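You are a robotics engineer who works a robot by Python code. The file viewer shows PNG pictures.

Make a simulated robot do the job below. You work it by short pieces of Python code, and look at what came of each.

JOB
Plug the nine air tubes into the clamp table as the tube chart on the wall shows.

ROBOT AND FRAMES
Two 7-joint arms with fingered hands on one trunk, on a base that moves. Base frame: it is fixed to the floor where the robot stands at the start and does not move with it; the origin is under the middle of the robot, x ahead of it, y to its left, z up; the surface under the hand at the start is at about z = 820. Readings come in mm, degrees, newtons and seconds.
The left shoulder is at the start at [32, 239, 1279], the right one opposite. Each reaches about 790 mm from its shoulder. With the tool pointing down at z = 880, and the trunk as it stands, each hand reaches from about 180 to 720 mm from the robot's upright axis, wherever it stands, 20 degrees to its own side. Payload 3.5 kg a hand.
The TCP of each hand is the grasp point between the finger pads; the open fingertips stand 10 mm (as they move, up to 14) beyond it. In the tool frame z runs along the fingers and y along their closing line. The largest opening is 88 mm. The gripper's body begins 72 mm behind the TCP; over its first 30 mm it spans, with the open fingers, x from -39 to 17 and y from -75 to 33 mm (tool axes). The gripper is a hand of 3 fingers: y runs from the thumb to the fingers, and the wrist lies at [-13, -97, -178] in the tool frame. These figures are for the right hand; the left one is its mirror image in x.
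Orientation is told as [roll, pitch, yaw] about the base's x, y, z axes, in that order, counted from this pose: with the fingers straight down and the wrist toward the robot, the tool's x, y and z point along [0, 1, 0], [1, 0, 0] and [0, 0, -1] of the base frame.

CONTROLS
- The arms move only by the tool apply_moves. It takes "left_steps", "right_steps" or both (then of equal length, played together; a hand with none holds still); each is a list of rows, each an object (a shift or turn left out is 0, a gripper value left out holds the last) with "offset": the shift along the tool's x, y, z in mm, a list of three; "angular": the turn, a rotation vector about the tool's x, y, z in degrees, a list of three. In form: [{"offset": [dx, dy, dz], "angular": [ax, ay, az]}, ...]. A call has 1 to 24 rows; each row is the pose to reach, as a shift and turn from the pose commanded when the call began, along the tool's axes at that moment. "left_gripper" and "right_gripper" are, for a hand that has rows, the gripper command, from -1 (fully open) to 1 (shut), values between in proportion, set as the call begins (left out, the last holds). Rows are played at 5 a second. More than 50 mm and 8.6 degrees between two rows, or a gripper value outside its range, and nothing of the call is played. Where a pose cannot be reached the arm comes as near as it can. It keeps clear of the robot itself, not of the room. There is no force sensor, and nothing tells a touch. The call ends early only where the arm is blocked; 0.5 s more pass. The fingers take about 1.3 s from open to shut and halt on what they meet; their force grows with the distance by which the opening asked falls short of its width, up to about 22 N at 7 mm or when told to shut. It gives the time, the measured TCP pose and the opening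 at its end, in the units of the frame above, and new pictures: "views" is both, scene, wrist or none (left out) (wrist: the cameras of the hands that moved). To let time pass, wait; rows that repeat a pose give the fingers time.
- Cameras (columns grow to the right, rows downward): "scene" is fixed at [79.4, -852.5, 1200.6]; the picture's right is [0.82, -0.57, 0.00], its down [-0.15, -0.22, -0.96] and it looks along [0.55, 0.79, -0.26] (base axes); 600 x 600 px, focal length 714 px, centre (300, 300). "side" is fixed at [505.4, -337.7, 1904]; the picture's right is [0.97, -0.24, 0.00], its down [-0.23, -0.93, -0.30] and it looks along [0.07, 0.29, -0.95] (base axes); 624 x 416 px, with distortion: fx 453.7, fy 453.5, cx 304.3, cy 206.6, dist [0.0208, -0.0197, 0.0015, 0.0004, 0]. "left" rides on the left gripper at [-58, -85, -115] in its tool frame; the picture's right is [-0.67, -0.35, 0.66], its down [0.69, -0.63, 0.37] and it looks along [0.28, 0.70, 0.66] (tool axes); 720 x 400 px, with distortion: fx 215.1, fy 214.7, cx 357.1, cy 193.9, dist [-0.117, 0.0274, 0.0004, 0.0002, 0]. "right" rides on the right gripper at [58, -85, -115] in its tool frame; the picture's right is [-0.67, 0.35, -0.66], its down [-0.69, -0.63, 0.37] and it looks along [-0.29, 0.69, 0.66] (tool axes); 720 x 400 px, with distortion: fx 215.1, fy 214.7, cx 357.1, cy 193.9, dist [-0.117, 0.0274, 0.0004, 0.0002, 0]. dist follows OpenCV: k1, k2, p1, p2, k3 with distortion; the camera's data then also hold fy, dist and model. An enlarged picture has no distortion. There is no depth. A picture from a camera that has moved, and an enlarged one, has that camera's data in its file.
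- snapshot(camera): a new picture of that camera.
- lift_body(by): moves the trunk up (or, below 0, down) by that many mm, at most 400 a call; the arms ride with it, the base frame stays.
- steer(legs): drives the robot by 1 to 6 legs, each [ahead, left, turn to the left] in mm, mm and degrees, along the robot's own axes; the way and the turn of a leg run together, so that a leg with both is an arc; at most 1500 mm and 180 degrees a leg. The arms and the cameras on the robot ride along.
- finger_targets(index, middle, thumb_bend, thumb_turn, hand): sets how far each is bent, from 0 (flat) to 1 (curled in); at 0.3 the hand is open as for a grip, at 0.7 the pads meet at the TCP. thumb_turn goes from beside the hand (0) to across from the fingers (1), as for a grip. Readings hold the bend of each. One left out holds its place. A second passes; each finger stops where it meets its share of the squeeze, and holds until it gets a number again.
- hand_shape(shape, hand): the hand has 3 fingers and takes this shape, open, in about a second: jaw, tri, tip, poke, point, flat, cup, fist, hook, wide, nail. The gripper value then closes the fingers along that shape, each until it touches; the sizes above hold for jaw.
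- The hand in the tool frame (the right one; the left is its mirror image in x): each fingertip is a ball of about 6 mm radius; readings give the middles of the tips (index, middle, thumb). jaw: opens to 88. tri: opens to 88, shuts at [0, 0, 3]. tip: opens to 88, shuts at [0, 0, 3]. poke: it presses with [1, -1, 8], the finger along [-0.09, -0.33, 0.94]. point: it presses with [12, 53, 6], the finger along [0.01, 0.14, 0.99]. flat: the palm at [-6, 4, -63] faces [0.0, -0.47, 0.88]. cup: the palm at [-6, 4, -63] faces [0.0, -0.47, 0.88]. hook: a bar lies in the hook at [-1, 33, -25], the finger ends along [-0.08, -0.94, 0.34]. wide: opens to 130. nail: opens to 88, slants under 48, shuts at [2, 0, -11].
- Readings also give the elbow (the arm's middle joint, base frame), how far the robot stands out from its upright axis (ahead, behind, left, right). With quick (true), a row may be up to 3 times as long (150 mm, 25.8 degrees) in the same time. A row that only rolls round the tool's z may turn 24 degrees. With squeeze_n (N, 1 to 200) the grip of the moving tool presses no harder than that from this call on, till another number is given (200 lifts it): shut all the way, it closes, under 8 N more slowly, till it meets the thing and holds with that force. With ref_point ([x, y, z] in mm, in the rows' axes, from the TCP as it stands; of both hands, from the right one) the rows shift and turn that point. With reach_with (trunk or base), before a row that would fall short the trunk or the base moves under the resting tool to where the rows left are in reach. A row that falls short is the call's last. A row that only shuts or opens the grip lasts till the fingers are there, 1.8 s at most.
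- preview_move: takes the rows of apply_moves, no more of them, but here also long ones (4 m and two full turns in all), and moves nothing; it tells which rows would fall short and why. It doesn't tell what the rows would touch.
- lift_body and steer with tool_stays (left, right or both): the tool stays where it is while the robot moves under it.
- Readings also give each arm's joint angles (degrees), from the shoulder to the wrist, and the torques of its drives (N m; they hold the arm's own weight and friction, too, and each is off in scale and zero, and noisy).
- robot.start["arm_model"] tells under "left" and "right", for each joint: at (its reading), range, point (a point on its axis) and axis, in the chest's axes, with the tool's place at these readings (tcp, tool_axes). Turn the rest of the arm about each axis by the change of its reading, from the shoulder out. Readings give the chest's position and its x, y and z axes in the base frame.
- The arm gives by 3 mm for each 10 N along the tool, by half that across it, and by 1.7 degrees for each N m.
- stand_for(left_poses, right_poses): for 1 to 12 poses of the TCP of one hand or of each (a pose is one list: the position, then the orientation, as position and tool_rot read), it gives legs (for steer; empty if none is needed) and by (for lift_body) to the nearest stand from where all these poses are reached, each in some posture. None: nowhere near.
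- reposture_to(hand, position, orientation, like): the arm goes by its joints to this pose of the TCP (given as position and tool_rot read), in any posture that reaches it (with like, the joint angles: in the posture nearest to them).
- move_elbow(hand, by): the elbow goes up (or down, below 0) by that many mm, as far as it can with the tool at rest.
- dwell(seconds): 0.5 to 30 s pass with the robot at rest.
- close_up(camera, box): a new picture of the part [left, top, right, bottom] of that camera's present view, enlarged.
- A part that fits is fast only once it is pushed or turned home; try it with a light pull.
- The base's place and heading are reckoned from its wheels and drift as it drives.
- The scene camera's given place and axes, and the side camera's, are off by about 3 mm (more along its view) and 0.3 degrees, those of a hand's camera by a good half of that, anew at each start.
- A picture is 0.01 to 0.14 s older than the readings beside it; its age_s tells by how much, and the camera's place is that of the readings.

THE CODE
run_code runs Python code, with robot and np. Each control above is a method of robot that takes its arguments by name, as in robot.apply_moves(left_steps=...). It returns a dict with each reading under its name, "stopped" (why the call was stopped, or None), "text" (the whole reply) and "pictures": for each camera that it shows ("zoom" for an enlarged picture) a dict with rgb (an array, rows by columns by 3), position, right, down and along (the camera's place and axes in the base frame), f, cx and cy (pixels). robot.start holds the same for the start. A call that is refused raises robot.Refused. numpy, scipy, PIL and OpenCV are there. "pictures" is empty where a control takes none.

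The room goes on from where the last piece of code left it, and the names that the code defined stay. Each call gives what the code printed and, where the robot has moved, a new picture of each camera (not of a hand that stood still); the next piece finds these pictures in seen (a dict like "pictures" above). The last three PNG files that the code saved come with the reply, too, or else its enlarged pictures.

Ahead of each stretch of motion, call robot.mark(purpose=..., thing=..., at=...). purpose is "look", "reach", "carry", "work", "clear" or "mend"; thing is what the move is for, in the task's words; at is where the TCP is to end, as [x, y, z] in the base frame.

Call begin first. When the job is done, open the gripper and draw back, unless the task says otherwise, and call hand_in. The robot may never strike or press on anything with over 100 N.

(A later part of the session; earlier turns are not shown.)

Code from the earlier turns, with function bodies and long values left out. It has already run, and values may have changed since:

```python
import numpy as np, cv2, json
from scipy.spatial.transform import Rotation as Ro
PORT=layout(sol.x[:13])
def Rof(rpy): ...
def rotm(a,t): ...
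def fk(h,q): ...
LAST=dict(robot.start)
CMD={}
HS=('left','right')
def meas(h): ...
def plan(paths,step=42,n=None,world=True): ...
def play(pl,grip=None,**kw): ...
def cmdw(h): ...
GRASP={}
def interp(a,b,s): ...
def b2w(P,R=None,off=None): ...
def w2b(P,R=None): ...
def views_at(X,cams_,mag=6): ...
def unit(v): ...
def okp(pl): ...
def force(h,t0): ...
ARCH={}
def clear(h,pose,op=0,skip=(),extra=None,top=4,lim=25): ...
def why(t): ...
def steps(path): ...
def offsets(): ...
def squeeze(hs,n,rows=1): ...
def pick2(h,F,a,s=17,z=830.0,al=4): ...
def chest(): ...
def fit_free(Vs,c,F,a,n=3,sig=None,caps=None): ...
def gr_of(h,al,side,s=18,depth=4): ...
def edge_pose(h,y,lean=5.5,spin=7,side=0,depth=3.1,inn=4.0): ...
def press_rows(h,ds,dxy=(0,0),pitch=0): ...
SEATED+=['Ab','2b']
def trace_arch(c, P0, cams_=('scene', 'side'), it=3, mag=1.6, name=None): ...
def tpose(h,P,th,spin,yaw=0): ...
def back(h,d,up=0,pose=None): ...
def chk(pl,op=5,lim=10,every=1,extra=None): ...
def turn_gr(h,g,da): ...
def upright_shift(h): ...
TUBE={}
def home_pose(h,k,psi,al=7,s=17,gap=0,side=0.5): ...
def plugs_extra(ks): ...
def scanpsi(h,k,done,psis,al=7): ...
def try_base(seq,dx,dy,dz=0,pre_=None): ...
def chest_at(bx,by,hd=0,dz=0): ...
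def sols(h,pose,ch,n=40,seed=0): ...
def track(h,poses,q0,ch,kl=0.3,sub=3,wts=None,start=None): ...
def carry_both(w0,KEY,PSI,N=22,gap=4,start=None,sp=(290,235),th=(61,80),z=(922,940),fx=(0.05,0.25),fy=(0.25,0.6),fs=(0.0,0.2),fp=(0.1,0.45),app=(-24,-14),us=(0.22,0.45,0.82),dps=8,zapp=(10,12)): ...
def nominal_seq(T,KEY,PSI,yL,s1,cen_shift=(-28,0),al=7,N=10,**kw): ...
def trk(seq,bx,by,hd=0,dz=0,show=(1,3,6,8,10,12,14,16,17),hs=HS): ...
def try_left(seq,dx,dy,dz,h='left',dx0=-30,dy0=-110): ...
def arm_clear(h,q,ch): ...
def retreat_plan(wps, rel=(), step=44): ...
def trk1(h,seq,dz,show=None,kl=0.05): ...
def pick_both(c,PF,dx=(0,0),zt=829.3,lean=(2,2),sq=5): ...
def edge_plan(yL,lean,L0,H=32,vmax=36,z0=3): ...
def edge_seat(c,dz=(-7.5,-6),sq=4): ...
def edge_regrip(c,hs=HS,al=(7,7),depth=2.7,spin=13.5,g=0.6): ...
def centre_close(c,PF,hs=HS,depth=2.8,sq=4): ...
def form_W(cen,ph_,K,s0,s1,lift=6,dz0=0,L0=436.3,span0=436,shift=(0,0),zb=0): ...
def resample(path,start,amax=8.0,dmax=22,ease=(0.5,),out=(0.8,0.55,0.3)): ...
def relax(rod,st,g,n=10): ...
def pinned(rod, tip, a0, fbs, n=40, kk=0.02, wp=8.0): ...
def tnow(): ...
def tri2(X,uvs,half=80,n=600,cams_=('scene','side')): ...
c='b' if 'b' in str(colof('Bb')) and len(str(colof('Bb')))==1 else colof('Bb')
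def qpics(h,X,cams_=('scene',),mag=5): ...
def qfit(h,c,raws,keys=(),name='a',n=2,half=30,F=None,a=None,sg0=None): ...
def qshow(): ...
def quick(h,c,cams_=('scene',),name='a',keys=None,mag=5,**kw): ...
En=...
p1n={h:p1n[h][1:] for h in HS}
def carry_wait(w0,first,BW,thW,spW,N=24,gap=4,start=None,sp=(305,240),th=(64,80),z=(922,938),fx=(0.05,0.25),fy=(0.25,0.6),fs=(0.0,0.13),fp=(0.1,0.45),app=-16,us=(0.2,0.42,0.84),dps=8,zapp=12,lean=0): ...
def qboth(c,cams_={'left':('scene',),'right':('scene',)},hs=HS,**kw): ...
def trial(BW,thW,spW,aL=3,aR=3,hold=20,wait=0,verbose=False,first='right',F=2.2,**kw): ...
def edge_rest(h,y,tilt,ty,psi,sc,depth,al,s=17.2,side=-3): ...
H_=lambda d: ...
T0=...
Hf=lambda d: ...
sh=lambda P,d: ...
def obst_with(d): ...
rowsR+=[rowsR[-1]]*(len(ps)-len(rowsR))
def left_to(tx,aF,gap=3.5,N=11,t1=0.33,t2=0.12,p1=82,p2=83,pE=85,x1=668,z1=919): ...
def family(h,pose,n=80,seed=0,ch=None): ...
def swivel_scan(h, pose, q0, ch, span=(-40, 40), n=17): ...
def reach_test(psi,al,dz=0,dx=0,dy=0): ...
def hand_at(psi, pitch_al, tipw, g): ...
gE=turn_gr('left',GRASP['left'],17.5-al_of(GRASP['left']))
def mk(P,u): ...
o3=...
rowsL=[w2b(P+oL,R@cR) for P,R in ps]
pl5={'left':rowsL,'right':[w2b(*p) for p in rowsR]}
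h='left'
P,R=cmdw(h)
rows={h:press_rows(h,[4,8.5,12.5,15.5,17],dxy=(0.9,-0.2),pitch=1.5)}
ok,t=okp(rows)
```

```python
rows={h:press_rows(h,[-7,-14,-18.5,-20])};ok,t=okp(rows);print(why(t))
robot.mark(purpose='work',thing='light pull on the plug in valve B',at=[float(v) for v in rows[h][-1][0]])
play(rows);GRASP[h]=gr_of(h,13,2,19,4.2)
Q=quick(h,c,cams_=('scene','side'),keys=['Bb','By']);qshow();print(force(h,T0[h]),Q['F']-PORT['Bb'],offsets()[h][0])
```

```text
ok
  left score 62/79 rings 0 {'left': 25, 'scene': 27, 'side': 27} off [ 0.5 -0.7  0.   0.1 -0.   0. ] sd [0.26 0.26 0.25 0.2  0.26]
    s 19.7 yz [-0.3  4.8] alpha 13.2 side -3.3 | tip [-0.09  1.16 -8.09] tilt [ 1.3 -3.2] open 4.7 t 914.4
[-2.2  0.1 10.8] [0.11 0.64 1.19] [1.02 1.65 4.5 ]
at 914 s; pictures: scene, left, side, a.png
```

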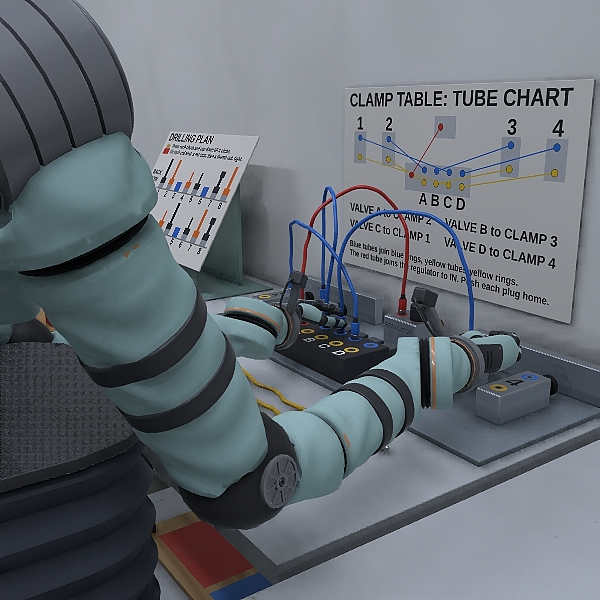

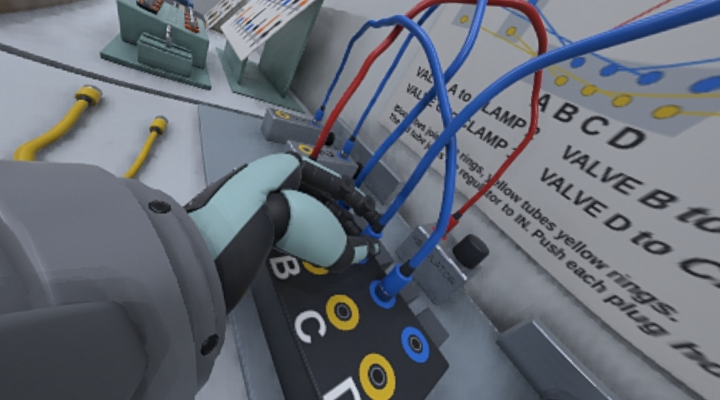

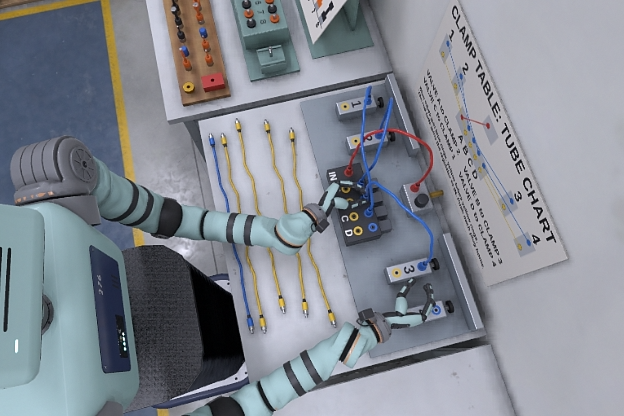

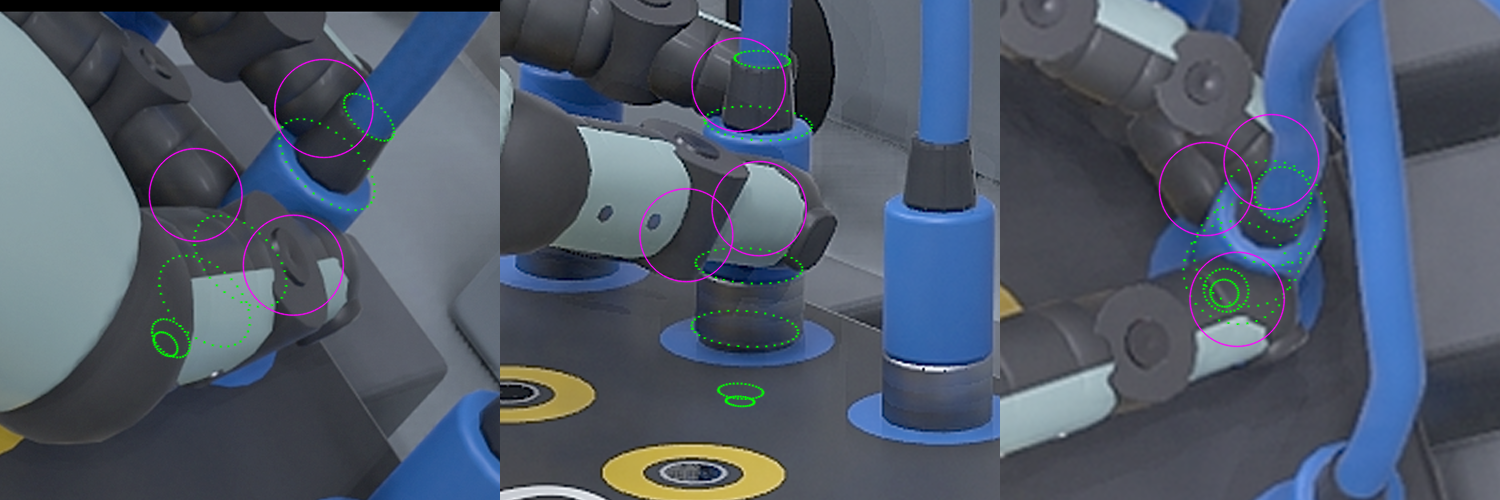

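```python
SEATED.append('Bb')
print({k:{h:(v[h][0].round(1).tolist(),v[h][1].round(2).tolist()) for h in HS} for k,v in TUBE.items() if k in (1,2,4,6,8,'T1','T2','T4','T6','T8')})
k1=[k for k in TUBE if str(k).endswith('1')][0];print(k1)
def showfam(h,pose,ch,m=5,n=50):
    fam=family(h,pose,n=n,ch=ch)
    for br in (-1,1):
        f=sorted([x for x in fam if np.sign(x[0][5])==br and x[0][1]>-22],key=lambda x:x[0][2])
        print('   ',br,[(q.round().astype(int).tolist(),int(e[2])) for q,e in f[::max(1,len(f)//m)]][:m+1])
chx=chest_at(40,-120)
for h in HS:
    F,a=TUBE[k1][h];print(h,'pick');showfam(h,w2b(*pick2(h,F,a,s=17.3,z=829.3,al=2)),chx)
chx=chest()
for h in HS: print(h,'edge');showfam(h,w2b(*En[h]),chx);print(h,'formed');showfam(h,w2b(*p1n[h][-1]),chx)
print('Db');showfam('left',w2b(*home_pose('left','Db',80,al=7)),chx);print('4b');showfam('right',w2b(*home_pose('right','4b',38,al=7)),chx)
```

```text
{'T1': {'left': ([394.2, 238.6, 825.9], [0.01, -1.0, 0.0]), 'right': ([395.7, -265.1, 825.9], [-0.01, 1.0, -0.0])}, 'T2': {'left': ([425.0, 231.9, 825.9], [-0.0, -1.0, 0.0]), 'right': ([423.0, -271.8, 825.9], [0.0, 1.0, -0.0])}, 'T4': {'left': ([469.4, 263.4, 825.9], [0.01, -1.0, 0.0]), 'right': ([475.8, -240.2, 825.9], [-0.01, 1.0, -0.0])}, 'T6': {'left': ([542.9, 242.8, 825.9], [-0.02, -1.0, 0.0]), 'right': ([524.1, -260.5, 825.9], [0.11, 0.99, -0.0])}, 'T8': {'left': ([602.1, 202.7, 825.9], [-0.14, -0.99, 0.0]), 'right': ([581.5, -299.2, 825.9], [-0.09, 1.0, -0.0])}}
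T1
left pick
    -1 [([65, 85, -112, 128, 15, -55, 123], 1221), ([48, 87, -91, 128, 20, -56, 113], 1199), ([13, 81, -49, 127, 31, -59, 92], 1142), ([-9, 10, 13, 126, 45, -93, 20], 913), ([87, -21, 140, 127, 16, -97, -83], 1119), ([92, -15, 147, 127, 13, -94, -92], 1145)]
    1 [([81, 81, -132, 127, 160, 55, -73], 1245), ([37, 87, -78, 128, 174, 56, -103], 1185), ([-8, 59, -17, 126, -177, 70, -155], 1044), ([-10, 16, 10, 126, 172, 90, 152], 921), ([0, -12, 30, 127, 159, 101, 117], 908), ([92, -15, 147, 127, 137, 94, 31], 1145)]
right pick
    -1 [([68, 48, -103, 128, 45, -98, 143], 1134), ([67, 49, -102, 128, 45, -98, 142], 1131), ([46, 49, -80, 128, 43, -104, 125], 1060), ([36, 46, -69, 128, 41, -106, 116], 1025), ([10, 28, -41, 127, 29, -107, 83], 934), ([4, 19, -34, 127, 24, -105, 71], 916)]
    1 [([71, 48, -106, 128, 167, 97, -94], 1143), ([54, 50, -88, 128, 161, 102, -112], 1086), ([34, 46, -67, 128, 153, 107, -133], 1018), ([16, 34, -47, 127, 144, 108, -156], 953), ([-4, 5, -25, 126, 134, 100, 170], 905)]
left edge
    -1 [([89, 61, -135, 103, 8, -52, 147], 1240), ([53, 71, -84, 103, 18, -52, 106], 1154), ([33, 66, -55, 103, 24, -54, 85], 1095), ([12, 10, 11, 102, 28, -70, 11], 916), ([22, -13, 36, 102, 24, -73, -18], 927)]
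    1 [([91, 60, -139, 102, 160, 52, -57], 1246), ([43, 69, -70, 103, 173, 53, -111], 1128), ([18, 52, -29, 102, 177, 59, -150], 1022), ([21, -12, 35, 102, 164, 73, 122], 926), ([25, -17, 43, 103, 162, 74, 115], 937)]
left formed
    -1 [([79, 66, -122, 74, -157, -42, -39], 1213), ([48, 68, -68, 74, 150, -49, -2], 1137), ([44, 66, -59, 74, 143, -53, 3], 1121), ([27, 24, 19, 73, 97, -113, 31], 967), ([55, -2, 79, 75, 56, -147, 16], 1015), ([91, 15, 147, 74, -35, -104, -46], 1181)]
    1 [([89, 59, -143, 74, 25, 47, 103], 1235), ([32, 58, -35, 74, -89, 66, 159], 1072), ([25, 37, 1, 73, -132, 95, 150], 993), ([27, 23, 19, 73, -158, 114, 136], 967), ([45, 1, 62, 74, 136, 145, 91], 986)]
right edge
    -1 [([93, 34, -127, 102, 41, -74, 150], 1219), ([66, 43, -91, 103, 35, -84, 123], 1117), ([54, 42, -76, 102, 31, -87, 111], 1071), ([42, 37, -60, 102, 26, -88, 97], 1018), ([28, 26, -41, 102, 17, -86, 77], 961), ([18, 8, -22, 101, 6, -80, 51], 920)]
    1 [([101, 26, -138, 102, -177, 69, -57], 1246), ([73, 43, -100, 102, 169, 83, -98], 1144), ([59, 43, -83, 102, 163, 86, -114], 1091), ([53, 42, -74, 102, 160, 87, -121], 1064), ([52, 41, -73, 102, 160, 87, -122], 1061), ([47, 40, -68, 102, 157, 87, -127], 1043)]
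right formed
    -1 [([87, 50, -120, 90, -151, -9, -49], 1214), ([78, 53, -107, 90, 145, -10, 9], 1187), ([59, 54, -78, 90, 104, -28, 44], 1122), ([26, 10, -2, 88, 78, -97, 45], 940), ([31, -13, 26, 89, 63, -118, 35], 949), ([101, -17, 147, 89, -18, -96, -40], 1185)]
    1 [([96, 43, -137, 89, 68, 20, 88], 1245), ([84, 51, -115, 90, -2, 8, 150], 1204), ([59, 54, -78, 90, -90, 29, -151], 1121), ([28, 26, -19, 88, -141, 80, -177], 967), ([27, -4, 14, 88, 179, 110, 149], 937), ([30, -11, 23, 89, 167, 116, 139], 945)]
Db
    -1 [([76, 14, -116, 69, 50, -120, -96], 1101), ([48, 16, -72, 69, -1, -109, -132], 998), ([32, 5, -43, 69, -38, -87, -155], 947), ([29, 1, -37, 69, -47, -81, -159], 940), ([26, -3, -30, 68, -56, -75, -163], 935)]
    1 [([86, 6, -134, 69, 171, 114, 18], 1136), ([79, 12, -122, 69, 154, 119, 7], 1113), ([60, 18, -90, 70, 122, 118, -15], 1041), ([51, 17, -77, 69, 112, 112, -20], 1010), ([39, 11, -57, 69, 99, 99, -25], 968), ([34, 7, -48, 69, 94, 92, -26], 953)]
4b
    -1 [([75, 28, -125, 58, -21, -62, -96], 1119), ([51, 31, -69, 58, -57, -36, -128], 1034), ([34, 12, -17, 57, -128, -4, -123], 962), ([33, 7, -7, 57, 125, -4, -26], 956), ([41, -16, 45, 57, 76, -35, -10], 976)]
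    1 [([65, 33, -100, 58, 116, 51, 42], 1085), ([34, 12, -16, 57, 43, 4, 60], 961), ([34, 10, -13, 57, 5, 3, 96], 959), ([33, -2, 11, 57, -96, 15, 167], 954), ([41, -16, 43, 57, -121, 34, 153], 974), ([83, -12, 147, 57, -178, 70, 100], 1106)]
at 914 s; pictures: none, as the robot has not moved
```

```python
def rpy(R):
    R0=Rof([0,0,0]);return [float(v) for v in Ro.from_matrix(R@R0.T).as_euler('xyz',degrees=True)]
print(rpy(Rof([10,20,30])))
def plist(ps): return [[float(v) for v in w2b(*p)[0]]+rpy(w2b(*p)[1]) for p in ps]
def key_poses(T,KEY_,PSI_,yL=125):
    out={}
    for h in HS:
        F,a=TUBE[T][h];Pg,Rg=pick2(h,F,a,s=17.3,z=829.3,al=2);y=yL if h=='left' else yL-470
        hp=home_pose(h,KEY_[h],PSI_[h],al=8)
        out[h]=[(Pg,Rg),(Pg+[0,0,30],Rg),edge_pose(h,y,lean=6.5,spin=12.5,side=1),(hp[0]+[0,0,14],hp[1]),(hp[0]-[0,0,12],hp[1])]
    return out
kp=key_poses('T1',{'left':'Db','right':'4b'},{'left':80,'right':38})
print(robot.stand_for(left_poses=plist(kp['left']),right_poses=plist(kp['right']))['text'])
print(robot.stand_for(left_poses=plist(kp['left'][:3]),right_poses=plist(kp['right'][:3]))['text'])
for T,K_,P_ in (('T8',{'left':'2y','right':'Ay'},{'left':30,'right':70}),('T6',{'left':'1y','right':'Cy'},{'left':35,'right':55}),('T4',{'left':'By','right':'3y'},{'left':82,'right':48}),('T2',{'left':'Dy','right':'4y'},{'left':80,'right':48})):
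    kp_=key_poses(T,K_,P_);print(T,robot.stand_for(left_poses=plist(kp_['left']),right_poses=plist(kp_['right']))['text'])
```

```text
[10.000000000000004, 20.000000000000004, 30.000000000000004]
legs: [[-75.0, -75.0, 0.0]]
by: -200.0
legs: []
by: 0.0
T8 legs: [[0.0, 75.0, 0.0]]
by: -200.0
T6 legs: []
by: -200.0
T4 legs: []
by: -100.0
T2 legs: [[-75.0, 0.0, 0.0]]
by: -100.0
at 914 s; pictures: scene, side
```

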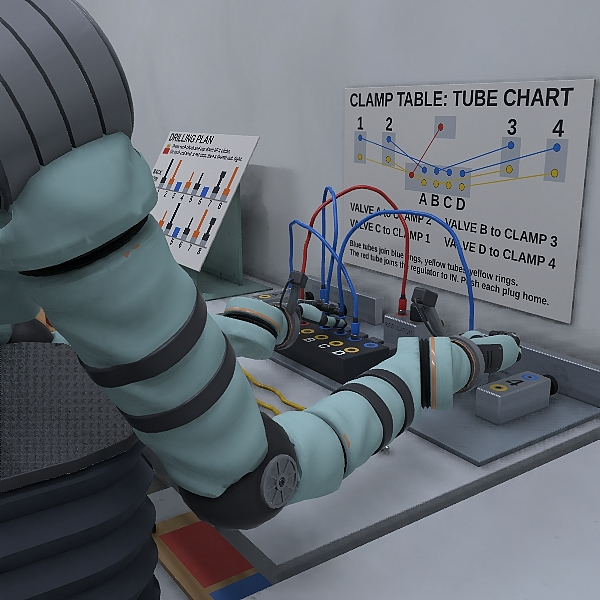

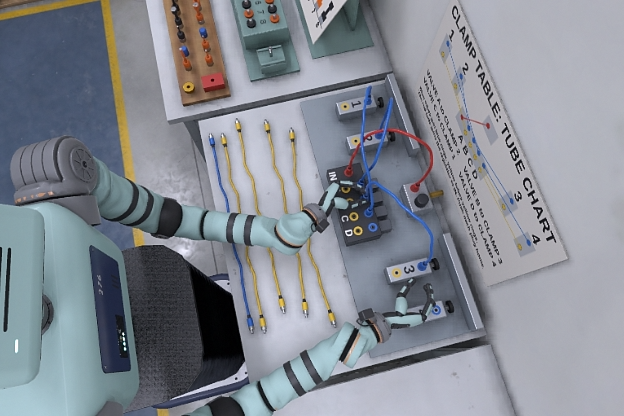

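```python
def sf(h,p):
    t=robot.stand_for(**{h+'_poses':plist([p])})['text'];return t.replace('\n',' ').replace('legs: ','').replace('by: ','')
for h in HS: print(h,[sf(h,p) for p in kp[h]])
for psi in (45,55,65): print(psi,[sf('right',(hp[0]+[0,0,dz],hp[1])) for hp in [home_pose('right','4b',psi,al=8)] for dz in (14,-12)])
for psi in (76,80,85): print(psi,[sf('left',(hp[0]+[0,0,dz],hp[1])) for hp in [home_pose('left','Db',psi,al=8)] for dz in (14,-12)])
```

```text
left ['[] 0.0', '[] 0.0', '[] 0.0', '[] -100.0', '[] -100.0']
right ['[] 0.0', '[] 0.0', '[] 0.0', '[] -100.0', '[] -100.0']
45 ['[] -100.0', '[] -100.0']
55 ['[] -100.0', '[] -100.0']
65 ['[] -100.0', '[] -100.0']
76 ['[] -100.0', '[] -100.0']
80 ['[] -100.0', '[] -100.0']
85 ['[] -100.0', '[] -100.0']
at 914 s; pictures: scene, side
```

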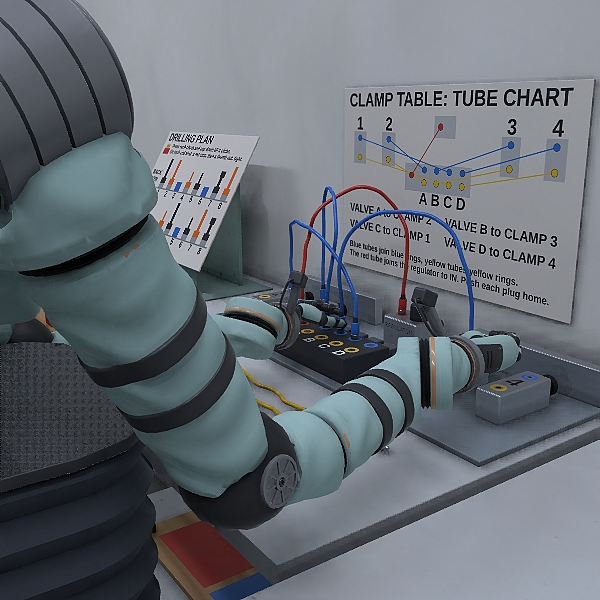

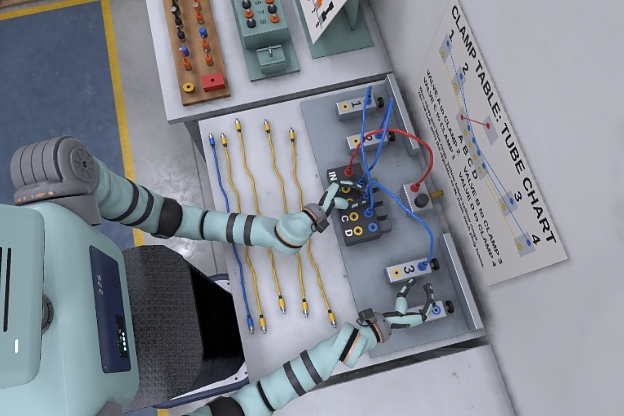

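```python
KEY4={'left':'Db','right':'4b'};PSI4={'left':80,'right':39}
F,a=TUBE['T1']['left'];pkL=pick2('left',F,a,s=17.3,z=829.3,al=2);showfam('left',w2b(*pkL),chest(),m=8,n=80)
F,a=TUBE['T1']['right'];pkR=pick2('right',F,a,s=17.3,z=829.3,al=2);showfam('right',w2b(*pkR),chest(),m=6,n=60)
c0=cmdw('right');via=[interp(c0,(np.array([560,-290,960.]),pkR[1]),0.5),(np.array([520,-270,930.]),pkR[1])]
for s1 in (-20,10,30):
    seq=nominal_seq('T1',KEY4,PSI4,125,s1,N=8)
    print(s1,len(seq['right']),okp({'right':[w2b(*p) for p in via+seq['right']]})[1][:150])
```

```text
-1 [([81, 99, -147, 128, -22, -44, 142], 1272), ([51, 103, -113, 129, -16, -40, 132], 1262), ([28, 104, -87, 129, -12, -39, 127], 1256), ([-37, 86, -9, 127, 19, -35, 81], 1194), ([-28, 25, 23, 127, 61, -77, 11], 972), ([-22, 13, 31, 128, 64, -88, 4], 939), ([3, -14, 60, 129, 64, -116, -16], 907), ([22, -20, 81, 129, 61, -127, -27], 927), ([62, -11, 125, 129, 41, -132, -63], 1023)]
    1 [([81, 99, -147, 128, 136, 43, -60], 1272), ([68, 102, -133, 128, 139, 41, -65], 1267), ([16, 104, -75, 129, 150, 38, -75], 1254), ([3, 103, -60, 129, 153, 37, -78], 1250), ([-36, 50, 11, 127, -157, 55, -178], 1063), ([-16, 2, 39, 128, -175, 98, 118], 918), ([-9, -5, 46, 128, 178, 105, 106], 909), ([20, -19, 79, 129, 153, 125, 66], 924), ([37, -20, 98, 129, 141, 132, 47], 953)]
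    -1 [([79, 20, -115, 129, 67, -121, -180], 1129), ([55, 27, -97, 130, 61, -136, 162], 1032), ([21, 23, -71, 130, 34, -132, 121], 933), ([11, 19, -63, 129, 23, -126, 105], 915), ([-12, 3, -50, 128, -2, -105, 68], 911), ([-26, -11, -44, 128, -15, -88, 45], 941), ([-35, -20, -42, 127, -21, -77, 30], 973)]
    1 [([69, 24, -107, 130, 153, 129, -99], 1085), ([65, 25, -104, 130, 149, 131, -105], 1070), ([46, 28, -90, 130, 132, 138, -130], 1003), ([24, 24, -73, 130, 118, 134, -153], 941), ([-9, 5, -51, 128, 112, 107, -177], 909), ([-26, -11, -44, 128, 114, 88, 172], 942)]
-20 16 every row is in reach
10 16 every row is in reach
30 16 every row is in reach
at 914 s; pictures: scene, side
```

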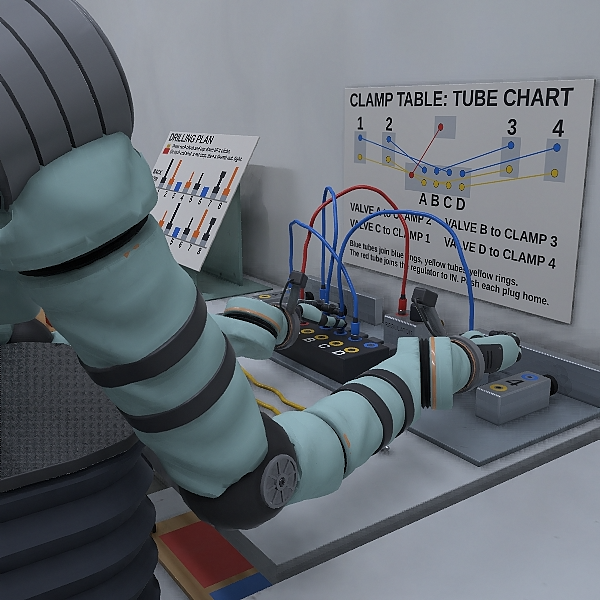

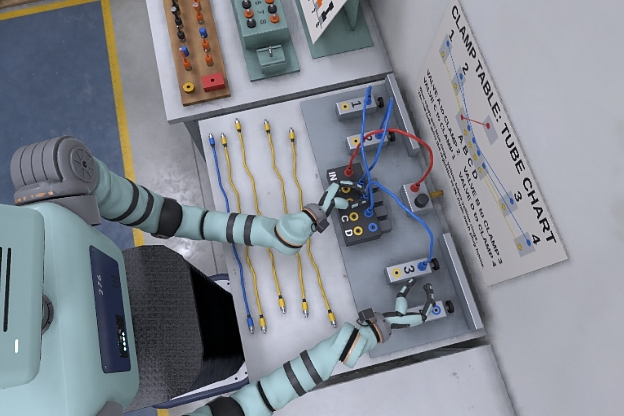

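```python
qL0=[45,103,-105,129,143,39,-69]
for s1 in (-20,10,30):
    seq=nominal_seq('T1',KEY4,PSI4,125,s1,N=8);tr=track('left',[w2b(*p) for p in seq['left']],qL0,chest())
    print(s1);[print('  ',i,q.round().astype(int).tolist(),'err %.0f'%e,el.round()) for i,(q,e,el) in enumerate(tr) if i in (1,3,4,5,6,7,8,9,11,13,15)]
```

```text
-20
   1 [44, 104, -105, 129, 145, 39, -70] err 0 [ 207.  331. 1261.]
   3 [79, 67, -118, 103, 164, 50, -77] err 10 [ 390.  252. 1216.]
   4 [80, 74, -120, 100, 157, 21, -39] err 0 [ 364.  273. 1233.]
   5 [52, 79, -83, 92, 139, -12, -9] err 0 [ 313.  302. 1180.]
   6 [47, 67, -65, 75, 145, -50, 2] err 0 [ 336.  279. 1131.]
   7 [43, 66, -57, 78, 143, -52, 7] err 0 [ 329.  279. 1121.]
   8 [38, 62, -48, 83, 142, -50, 11] err 0 [ 323.  273. 1098.]
   9 [25, 53, -34, 91, 131, -35, 14] err 0 [ 288.  254. 1036.]
   11 [36, 41, -66, 102, 117, 72, -19] err 0 [ 338.  194. 1011.]
   13 [38, 14, -57, 76, 99, 101, -30] err 0 [355.  61. 968.]
   15 [39, 10, -57, 66, 98, 97, -23] err 0 [356.  41. 967.]
10
   1 [44, 104, -105, 129, 145, 39, -70] err 0 [ 207.  331. 1261.]
   3 [79, 67, -118, 103, 164, 50, -77] err 10 [ 390.  252. 1216.]
   4 [74, 76, -113, 102, 153, 27, -42] err 0 [ 352.  282. 1219.]
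   5 [51, 80, -88, 100, 123, 13, -5] err 0 [ 303.  307. 1183.]
   6 [40, 77, -72, 99, 111, 7, 10] err 0 [ 290.  308. 1150.]
   7 [43, 78, -75, 102, 114, 10, 10] err 0 [ 297.  307. 1160.]
   8 [45, 76, -76, 107, 117, 16, 12] err 0 [ 307.  301. 1156.]
   9 [43, 68, -77, 110, 118, 35, 8] err 0 [ 321.  284. 1120.]
   11 [40, 38, -71, 101, 113, 88, -24] err 0 [ 355.  175. 1011.]
   13 [42, 17, -63, 77, 102, 104, -29] err 0 [370.  71. 981.]
   15 [42, 12, -62, 66, 101, 101, -22] err 0 [367.  46. 975.]
30
   1 [44, 104, -105, 129, 145, 39, -70] err 0 [ 207.  331. 1261.]
   3 [79, 67, -118, 103, 164, 50, -77] err 10 [ 390.  252. 1216.]
   4 [70, 76, -110, 103, 149, 31, -42] err 0 [ 346.  286. 1211.]
   5 [52, 80, -93, 103, 120, 30, -10] err 0 [ 305.  306. 1181.]
   6 [45, 75, -89, 106, 114, 48, -12] err 0 [ 304.  301. 1148.]
   7 [46, 75, -88, 110, 117, 49, -13] err 0 [ 307.  300. 1152.]
   8 [47, 72, -86, 115, 121, 54, -13] err 0 [ 318.  293. 1142.]
   9 [44, 62, -82, 115, 118, 68, -13] err 0 [ 334.  266. 1098.]
   11 [42, 34, -73, 99, 110, 99, -28] err 0 [ 364.  158. 1008.]
   13 [44, 18, -67, 78, 105, 106, -28] err 0 [378.  76. 988.]
   15 [43, 13, -65, 66, 103, 103, -22] err 0 [373.  48. 981.]
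at 914 s; pictures: none, as the robot has not moved
```

```python
qE=np.array([85,64,-128,103,162,51,-66.])
for nm,chx,yL,lean,spin in (('base',chest(),125,6.5,12.5),('y150',chest(),150,6.5,12.5),('y180',chest(),180,6.5,12.5),('y110',chest(),110,6.5,12.5),('dz-40',chest_at(129.6,-209.2,0,-40),125,6.5,12.5),('dz+40',chest_at(129.6,-209.2,0,40),125,6.5,12.5),('lean9',chest(),125,9,12.5),('spin9',chest(),125,6.5,9),('dy+50',chest_at(129.6,-159.2,0,0),125,6.5,12.5)):
    S_=swivel_scan('left',w2b(*edge_pose('left',yL,lean=lean,spin=spin,side=1)),qE,chx,(-15,30),4);print(nm,[(int(q[2]),int(q[4]),int(q[5]),int(e[2])) for q,e,w in S_])
for u in (0.25,0.5,0.75):
    p=interp((pkL[0]+[0,0,32],pkL[1]),(lambda e:(e[0]+[0,0,24],e[1]))(edge_pose('left',140,lean=6.5,spin=12.5,side=1)),u);S_=swivel_scan('left',w2b(*p),qE,chest(),(-15,30),4);print(u,[(int(q[2]),int(q[4]),int(q[5]),int(e[2])) for q,e,w in S_])
```

```text
base [(-143, 161, 52, 1254), (-128, 164, 51, 1230), (-113, 167, 51, 1205), (-98, 170, 51, 1180)]
y150 [(-143, 158, 48, 1253), (-128, 162, 47, 1231), (-113, 167, 46, 1208), (-98, 170, 46, 1184)]
y180 [(-143, 155, 44, 1252), (-128, 160, 42, 1232), (-113, 165, 41, 1211), (-98, 170, 41, 1189)]
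y110 [(-143, 162, 53, 1254), (-128, 165, 53, 1230), (-113, 168, 53, 1203), (-98, 170, 54, 1177)]
dz-40 [(-143, 165, 50, 1244), (-128, 170, 50, 1218), (-113, 173, 51, 1192), (-98, 176, 52, 1167)]
dz+40 [(-143, 157, 52, 1260), (-128, 160, 51, 1240), (-113, 163, 50, 1216), (-98, 165, 50, 1192)]
lean9 [(-143, 163, 54, 1253), (-128, 166, 54, 1230), (-113, 168, 54, 1204), (-98, 170, 55, 1178)]
spin9 [(-143, 167, 46, 1259), (-128, 171, 46, 1236), (-113, 175, 48, 1210), (-98, 178, 49, 1184)]
dy+50 [(-143, 166, 58, 1254), (-128, 167, 58, 1228), (-113, 169, 59, 1199), (-98, 170, 60, 1169)]
0.25 [(-143, 151, 44, 1281), (-128, 155, 42, 1272), (-113, 159, 42, 1265), (-98, 162, 41, 1259)]
0.5 [(-143, 154, 48, 1279), (-128, 159, 47, 1262), (-113, 164, 46, 1248), (-98, 167, 46, 1235)]
0.75 [(-143, 157, 50, 1277), (-128, 163, 49, 1255), (-113, 167, 48, 1235), (-98, 171, 49, 1215)]
at 914 s; pictures: none, as the robot has not moved
```

```python
ARCH['B3b']=np.array(o3[12]['P'])
Qb=trace_arch('b',ARCH['B3b'],name='c');print(Qb[::3].round().tolist());ARCH['B3b']=Qb
P,R=cmdw('left');r0=(P-[0,0,7.5],R);hd=unit(R[:,2]*[1,1,0])
def turn(R,pitch,yaw): return rotm([0,0,1],np.radians(yaw))@rotm(unit(np.cross([0,0,1.],R[:,2])),np.radians(pitch))@R
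retL=[(r0[0]-hd*30+[0,0,9],turn(R,4,0)),(r0[0]-hd*75+[0,8,45],turn(R,16,-6)),(np.array([585,30,985.]),turn(R,34,-18))]
trk=track('left',[w2b(*p) for p in retL],LAST['left_joint angles'],chest());qa=trk[-1][0];print([t_[0].round().astype(int).tolist() for t_ in trk],why(okp({'left':[w2b(*p) for p in [r0]+retL]})[1]))
def jswing(h,qa,qb,n=11):
    cp,cR_=chest()
    for u in np.linspace(0,1,n):
        q=qa+(qb-qa)*u;p,r,pts,axs=fk(h,q);pw=b2w(cR_@p+cp,cR_@r);print('  %.1f'%u,pw[0].round(),pw[1][:,2].round(2),'elbow',(cR_@pts[3]+cp).round(),clear(h,pw,op=4,top=1,lim=60))
endL=(np.array([410,215,915.]),pkL[1]);S_=swivel_scan('left',w2b(*endL),np.array(qL0,float),chest(),(-20,20),3);print([s[0].round().astype(int).tolist() for s in S_])
qb=S_[1][0];jswing('left',qa,qb)
```

```text
[[725.0, -37.0, 914.0], [727.0, -36.0, 969.0], [728.0, -50.0, 1022.0], [735.0, -95.0, 1052.0], [770.0, -146.0, 1066.0], [787.0, -191.0, 1036.0], [798.0, -219.0, 1002.0], [796.0, -224.0, 953.0], [806.0, -226.0, 902.0]]
[[12, -6, -13, 94, -48, -58, 154], [7, -6, -11, 114, -22, -71, 124], [10, -4, -1, 135, 14, -107, 102]] ok
[[79, 120, -125, 139, 179, 32, -101], [58, 119, -105, 139, 174, 32, -92], [37, 118, -85, 139, 171, 31, -86]]
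  0.0 [585.  30. 985.] [ 0.57 -0.33 -0.75] elbow [219.  11. 910.] []
  0.1 [ 595.  -80. 1030.] [ 0.45 -0.52 -0.73] elbow [248.  68. 917.] []
  0.2 [ 548. -168. 1038.] [ 0.25 -0.59 -0.77] elbow [274. 123. 938.] []
  0.3 [ 478. -211. 1020.] [ 0.05 -0.58 -0.81] elbow [296. 175. 970.] []
  0.4 [ 413. -211.  996.] [-0.14 -0.54 -0.83] elbow [ 310.  221. 1014.] []
  0.5 [ 374. -187.  981.] [-0.28 -0.51 -0.81] elbow [ 314.  261. 1065.] []
  0.6 [ 369. -151.  971.] [-0.32 -0.53 -0.78] elbow [ 306.  292. 1121.] []
  0.7 [ 394. -102.  958.] [-0.23 -0.55 -0.8 ] elbow [ 286.  314. 1178.] []
  0.8 [431. -24. 940.] [-0.06 -0.48 -0.88] elbow [ 253.  326. 1232.] []
  0.9 [447.  89. 922.] [ 0.06 -0.25 -0.97] elbow [ 209.  327. 1279.] []
  1.0 [410. 215. 915.] [-0.    0.03 -1.  ] elbow [ 156.  316. 1316.] []
at 914 s; pictures: scene, side, c.png
```

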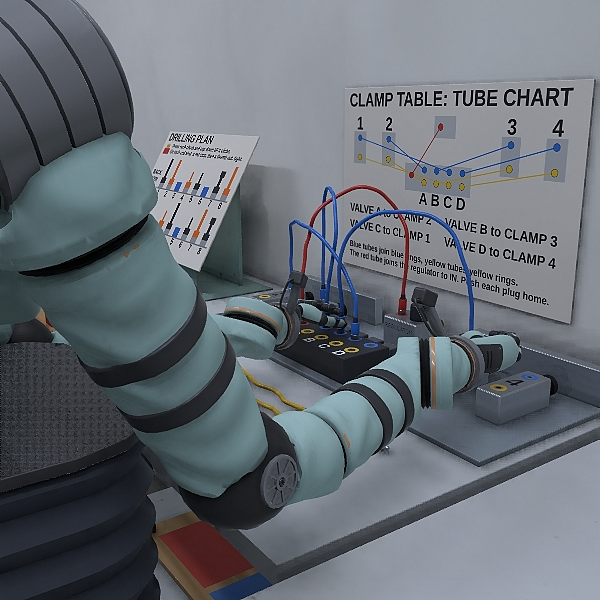

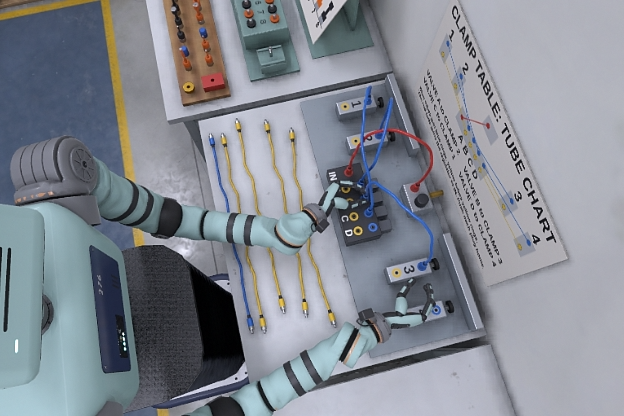

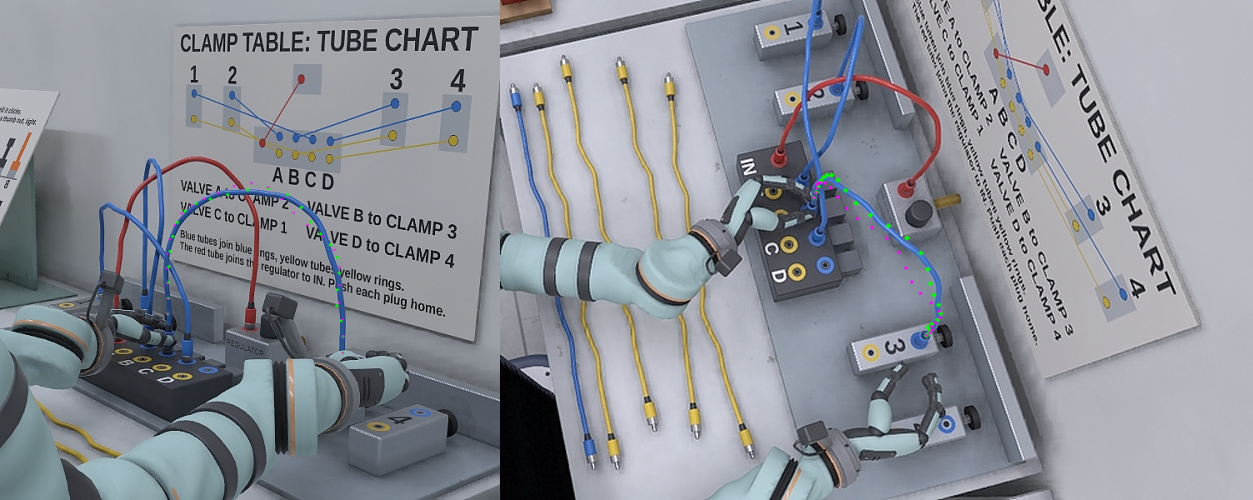

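```python
def jdev(h,qa,qb,n=21):
    cp,cR_=chest();Ps=[];El=[];cl=99
    for u in np.linspace(0,1,n):
        p,r,pts,axs=fk(h,qa+(qb-qa)*u);pw=b2w(cR_@p+cp,cR_@r);Ps.append(pw[0]);c_=clear(h,pw,op=4,top=1,lim=99);cl=min(cl,c_[0][0] if c_ else 99)
    Ps=np.array(Ps);d=Ps[-1]-Ps[0];t=np.clip((Ps-Ps[0])@d/(d@d+1e-9),0,1);return np.linalg.norm(Ps-Ps[0]-t[:,None]*d,axis=1).max().round(),Ps.min(0).round(),Ps.max(0).round(),cl
res=[]
for A in ((520,150,960,20,0),(480,200,950,10,10),(540,200,960,10,0),(520,260,960,0,0),(470,270,950,0,10),(560,120,960,35,0),(500,200,950,35,-10)):
    pa=tpose('left',A[:3],A[3],A[4]);path=retL[:2]+[interp(retL[1],pa,0.5),pa];trk=track('left',[w2b(*p) for p in path],LAST['left_joint angles'],chest());qa=trk[-1][0]
    for B in ((420,220,905,10,15),(440,220,920,25,10),(450,220,920,25,25)):
        pb=tpose('left',B[:3],B[3],B[4]);S_=swivel_scan('left',w2b(*pb),np.array(qL0,float),chest(),(-10,50),3)
        for s in S_:
            if abs(s[0][4])<158 and s[0][5]>8: res.append((jdev('left',qa,s[0],n=11),A,B,qa.round().astype(int).tolist(),s[0].round().astype(int).tolist()))
for r_ in sorted(res,key=lambda r:r[0][0])[:6]: print(r_)
print(tpose('left',[0,0,0],25,10)[1][:,2],tpose('left',[0,0,0],0,15)[1][:,2],edge_pose('left',150,lean=6.5,spin=12.5)[1][:,2])
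```

```text
((np.float64(41.0), array([440., 113., 904.]), array([560., 220., 960.]), 71.0), (560, 120, 960, 35, 0), (440, 220, 920, 25, 10), [1, 65, 0, 113, 98, -58, 43], [-1, 116, -55, 122, 77, 30, 25])
((np.float64(47.0), array([450., 102., 907.]), array([560., 220., 960.]), 73.5), (560, 120, 960, 35, 0), (450, 220, 920, 25, 25), [1, 65, 0, 113, 98, -58, 43], [-6, 111, -55, 123, 86, 50, 0])
((np.float64(54.0), array([440., 177., 896.]), array([519., 220., 950.]), 62.4), (500, 200, 950, 35, -10), (440, 220, 920, 25, 10), [-10, 68, 12, 103, 122, -73, 26], [-1, 116, -55, 122, 77, 30, 25])
((np.float64(59.0), array([440.,  87., 900.]), array([561., 220., 960.]), 66.1), (560, 120, 960, 35, 0), (440, 220, 920, 25, 10), [1, 65, 0, 113, 98, -58, 43], [30, 115, -85, 122, 74, 27, 26])
((np.float64(63.0), array([420.,  88., 901.]), array([560., 220., 960.]), 66.7), (560, 120, 960, 35, 0), (420, 220, 905, 10, 15), [1, 65, 0, 113, 98, -58, 43], [-6, 116, -55, 131, 107, 42, -25])
((np.float64(64.0), array([450., 163., 895.]), array([522., 220., 950.]), 61.9), (500, 200, 950, 35, -10), (450, 220, 920, 25, 25), [-10, 68, 12, 103, 122, -73, 26], [-6, 111, -55, 123, 86, 50, 0])
[ 0.17 -0.42 -0.89] [ 0.26  0.   -0.97] [ 0.22  0.11 -0.97]
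at 914 s; pictures: none, as the robot has not moved
```

```python
robot.mark(purpose='work',thing='push the plug home in the blue ring of valve B',at=[float(v) for v in cmdw('left')[0]-[0,0,9]])
play({'left':press_rows('left',[5,9])})
P,R=cmdw('left');r0=(P+[0,0,0.5],R);hd=unit(R[:,2]*[1,1,0])
pA=tpose('left',(560,120,960),35,0)
retL=[(r0[0]-hd*30+[0,0,8],turn(R,4,0)),(r0[0]-hd*75+[0,8,40],turn(R,14,-8))];retL+=[interp(retL[1],pA,0.5),pA]
c0=cmdw('right');hvR=(pkR[0]+[0,0,22],pkR[1]);rr=lambda u:interp(c0,hvR,u)[1]
retR=[(np.array([700,-290,935.]),rr(0.22)),(np.array([570,-285,945.]),rr(0.65)),(np.array([440,-258,905.]),rr(0.97)),hvR]
C0=dict(CMD);first={'left':[w2b(*r0),w2b(*back('left',2,0.5,r0)),w2b(*back('left',9,2,r0))],'right':[w2b(*interp(c0,retR[0],u)) for u in (0.03,0.1,0.22)]}
for h in HS: CMD[h]=first[h][-1]
pl=plan({'left':retL,'right':retR},step=40);CMD.update(C0);pl={h:first[h]+pl[h] for h in HS}
ok,t=okp(pl);print(len(pl['left']),t[:200],steps({h:[CMD[h]]+pl[h] for h in HS}));chk(pl,op=2,lim=12)
GRASP['left']=gr_of('left',13,2,16,4.2);Q=quick('left',c,cams_=('scene','side'),keys=['Bb','By']);qshow();print(Q['F']-PORT['Bb'],force('left',T0['left']))
```

```text
18 every row is in reach {'left': (np.float64(33.3), np.float64(6.6)), 'right': (np.float64(37.1), np.float64(7.1))}
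  left [(0, (-0.4, 'thumb', 'plug Bb')), (1, (-0.0, 'thumb', 'plug Bb')), (2, (2.8, 'index', 'plug Bb')), (3, (10.1, 'middle', 'valve'))]
  right []
  left score 50/72 rings 0 {'left': 25, 'scene': 20, 'side': 27} off [ 0.5 -0.2  0.1  0.  -0.1 -0. ] sd [0.26 0.27 0.26 0.25 0.27]
    s 17.2 yz [-0.5  4.8] alpha 14.9 side -3.7 | tip [ 0.43  2.13 -7.96] tilt [-1.  -3.4] open 4.3 t 915.2
[0.26 1.58 1.32] [-1.  -0.5 -5.3]
at 915 s; pictures: scene, side, a.png
```

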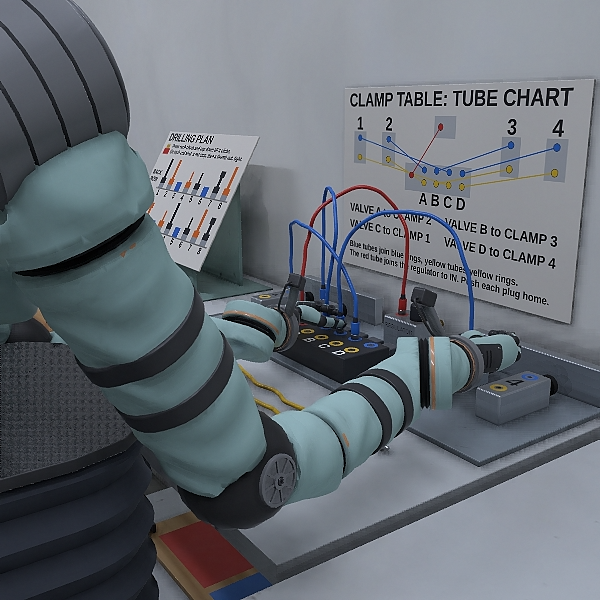

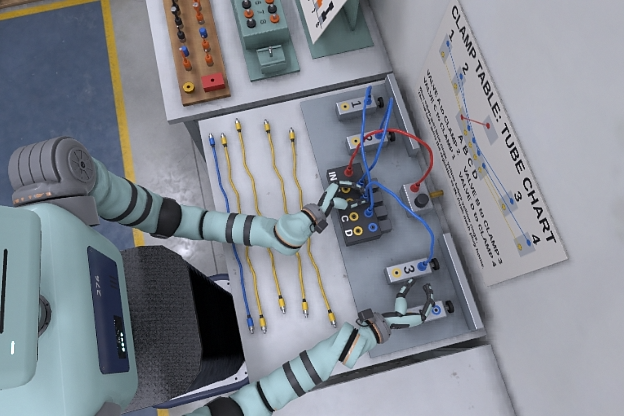

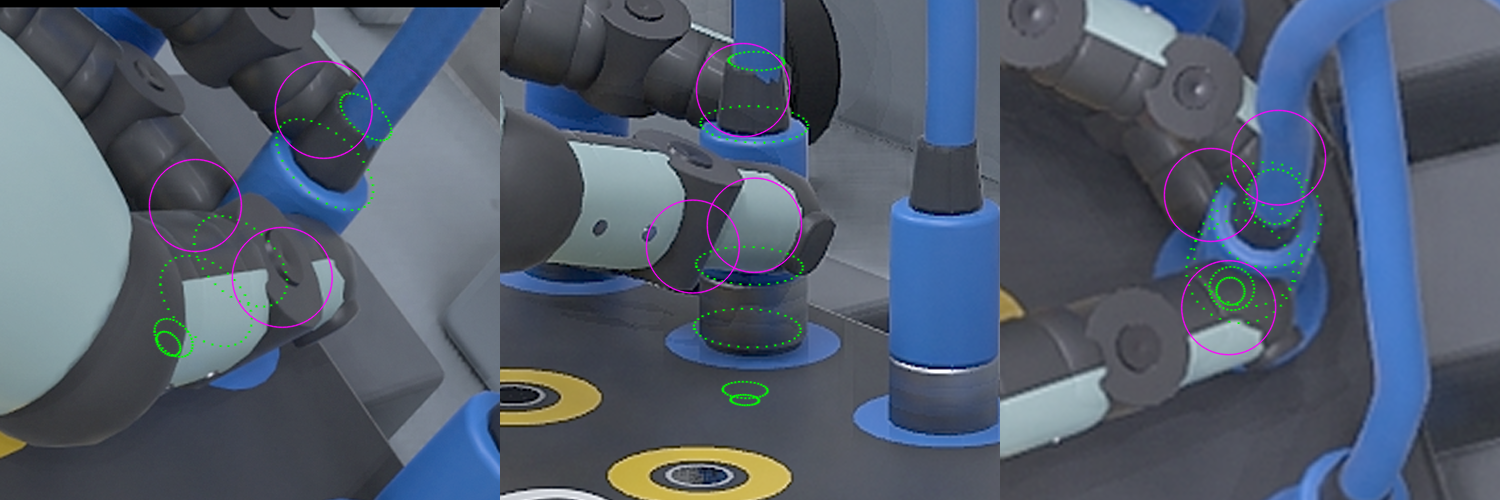

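```python
robot.mark(purpose='clear',thing='the plug in valve B',at=[float(v) for v in pl['left'][-1][0]])
play(pl,grip={'left':0.6,'right':0.57})
qa=np.array(LAST['left_joint angles']);print(qa,LAST['left_elbow'],LAST['right_joint angles'],LAST['right_elbow'])
for k in ('Bb','3b'):
    Vs=views_at(PORT[k]+[0,0,15],('scene','side'),6);F,a,s_,n_=fit_free(Vs,'b',PORT[k],np.array([0,0,1.]));print(k,(F-PORT[k]).round(2),np.degrees(a[:2]).round(1),s_,n_)
res=[]
for B in ((420,220,905,10,15),(440,220,920,25,10),(450,220,920,25,25),(415,221,895,5,15)):
    pb=tpose('left',B[:3],B[3],B[4]);S_=swivel_scan('left',w2b(*pb),np.array(qL0,float),chest(),(-10,65),4)
    for s in S_:
        if abs(s[0][4])<158 and s[0][5]>8: res.append((jdev('left',qa,s[0],n=11),B,s[0].round().astype(int).tolist()))
for r_ in sorted(res,key=lambda r:r[0][0])[:10]: print(r_)
```

```text
[  9.   89.1 -24.3 114.2 103.4 -27.6  36. ] [211.5, 333.8, 1192.2] [9.9, 16.7, -62.1, 132.7, 24.9, -131.6, 105.1] [209.1, -504.6, 912.4]
Bb [0.22 1.05 0.66] [-1.4  1. ] 50.354999987578516 67
3b [0.83 0.91 0.53] [-0.2  0.8] 51.97126772680493 64
((np.float64(18.0), array([420., 120., 905.]), array([558., 220., 961.]), 70.6), (420, 220, 905, 10, 15), [-22, 117, -40, 130, 107, 44, -24])
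((np.float64(19.0), array([450., 120., 917.]), array([558., 220., 961.]), 80.6), (450, 220, 920, 25, 25), [-21, 111, -40, 123, 87, 50, 0])
((np.float64(20.0), array([440., 120., 918.]), array([558., 220., 961.]), 85.0), (440, 220, 920, 25, 10), [-17, 118, -40, 121, 80, 33, 23])
((np.float64(21.0), array([415., 120., 895.]), array([558., 221., 961.]), 60.4), (415, 221, 895, 5, 15), [-22, 115, -40, 132, 114, 46, -37])
((np.float64(23.0), array([440., 120., 915.]), array([558., 220., 961.]), 81.6), (440, 220, 920, 25, 10), [10, 116, -65, 122, 77, 29, 25])
((np.float64(26.0), array([450., 120., 914.]), array([558., 220., 961.]), 79.8), (450, 220, 920, 25, 25), [4, 111, -65, 124, 86, 50, 0])
((np.float64(27.0), array([440., 120., 916.]), array([558., 220., 961.]), 82.8), (440, 220, 920, 25, 10), [61, 116, -115, 122, 71, 23, 28])
((np.float64(27.0), array([440., 120., 914.]), array([558., 220., 961.]), 80.5), (440, 220, 920, 25, 10), [35, 115, -90, 123, 74, 26, 26])
((np.float64(31.0), array([420., 119., 904.]), array([558., 220., 961.]), 70.2), (420, 220, 905, 10, 15), [4, 115, -65, 131, 108, 41, -26])
((np.float64(33.0), array([450., 119., 911.]), array([558., 220., 961.]), 77.8), (450, 220, 920, 25, 25), [28, 111, -90, 124, 84, 50, 0])
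at 920 s; pictures: scene, right, left, side, 6474_zoom.png, 6475_zoom.png, 6476_zoom.png
```

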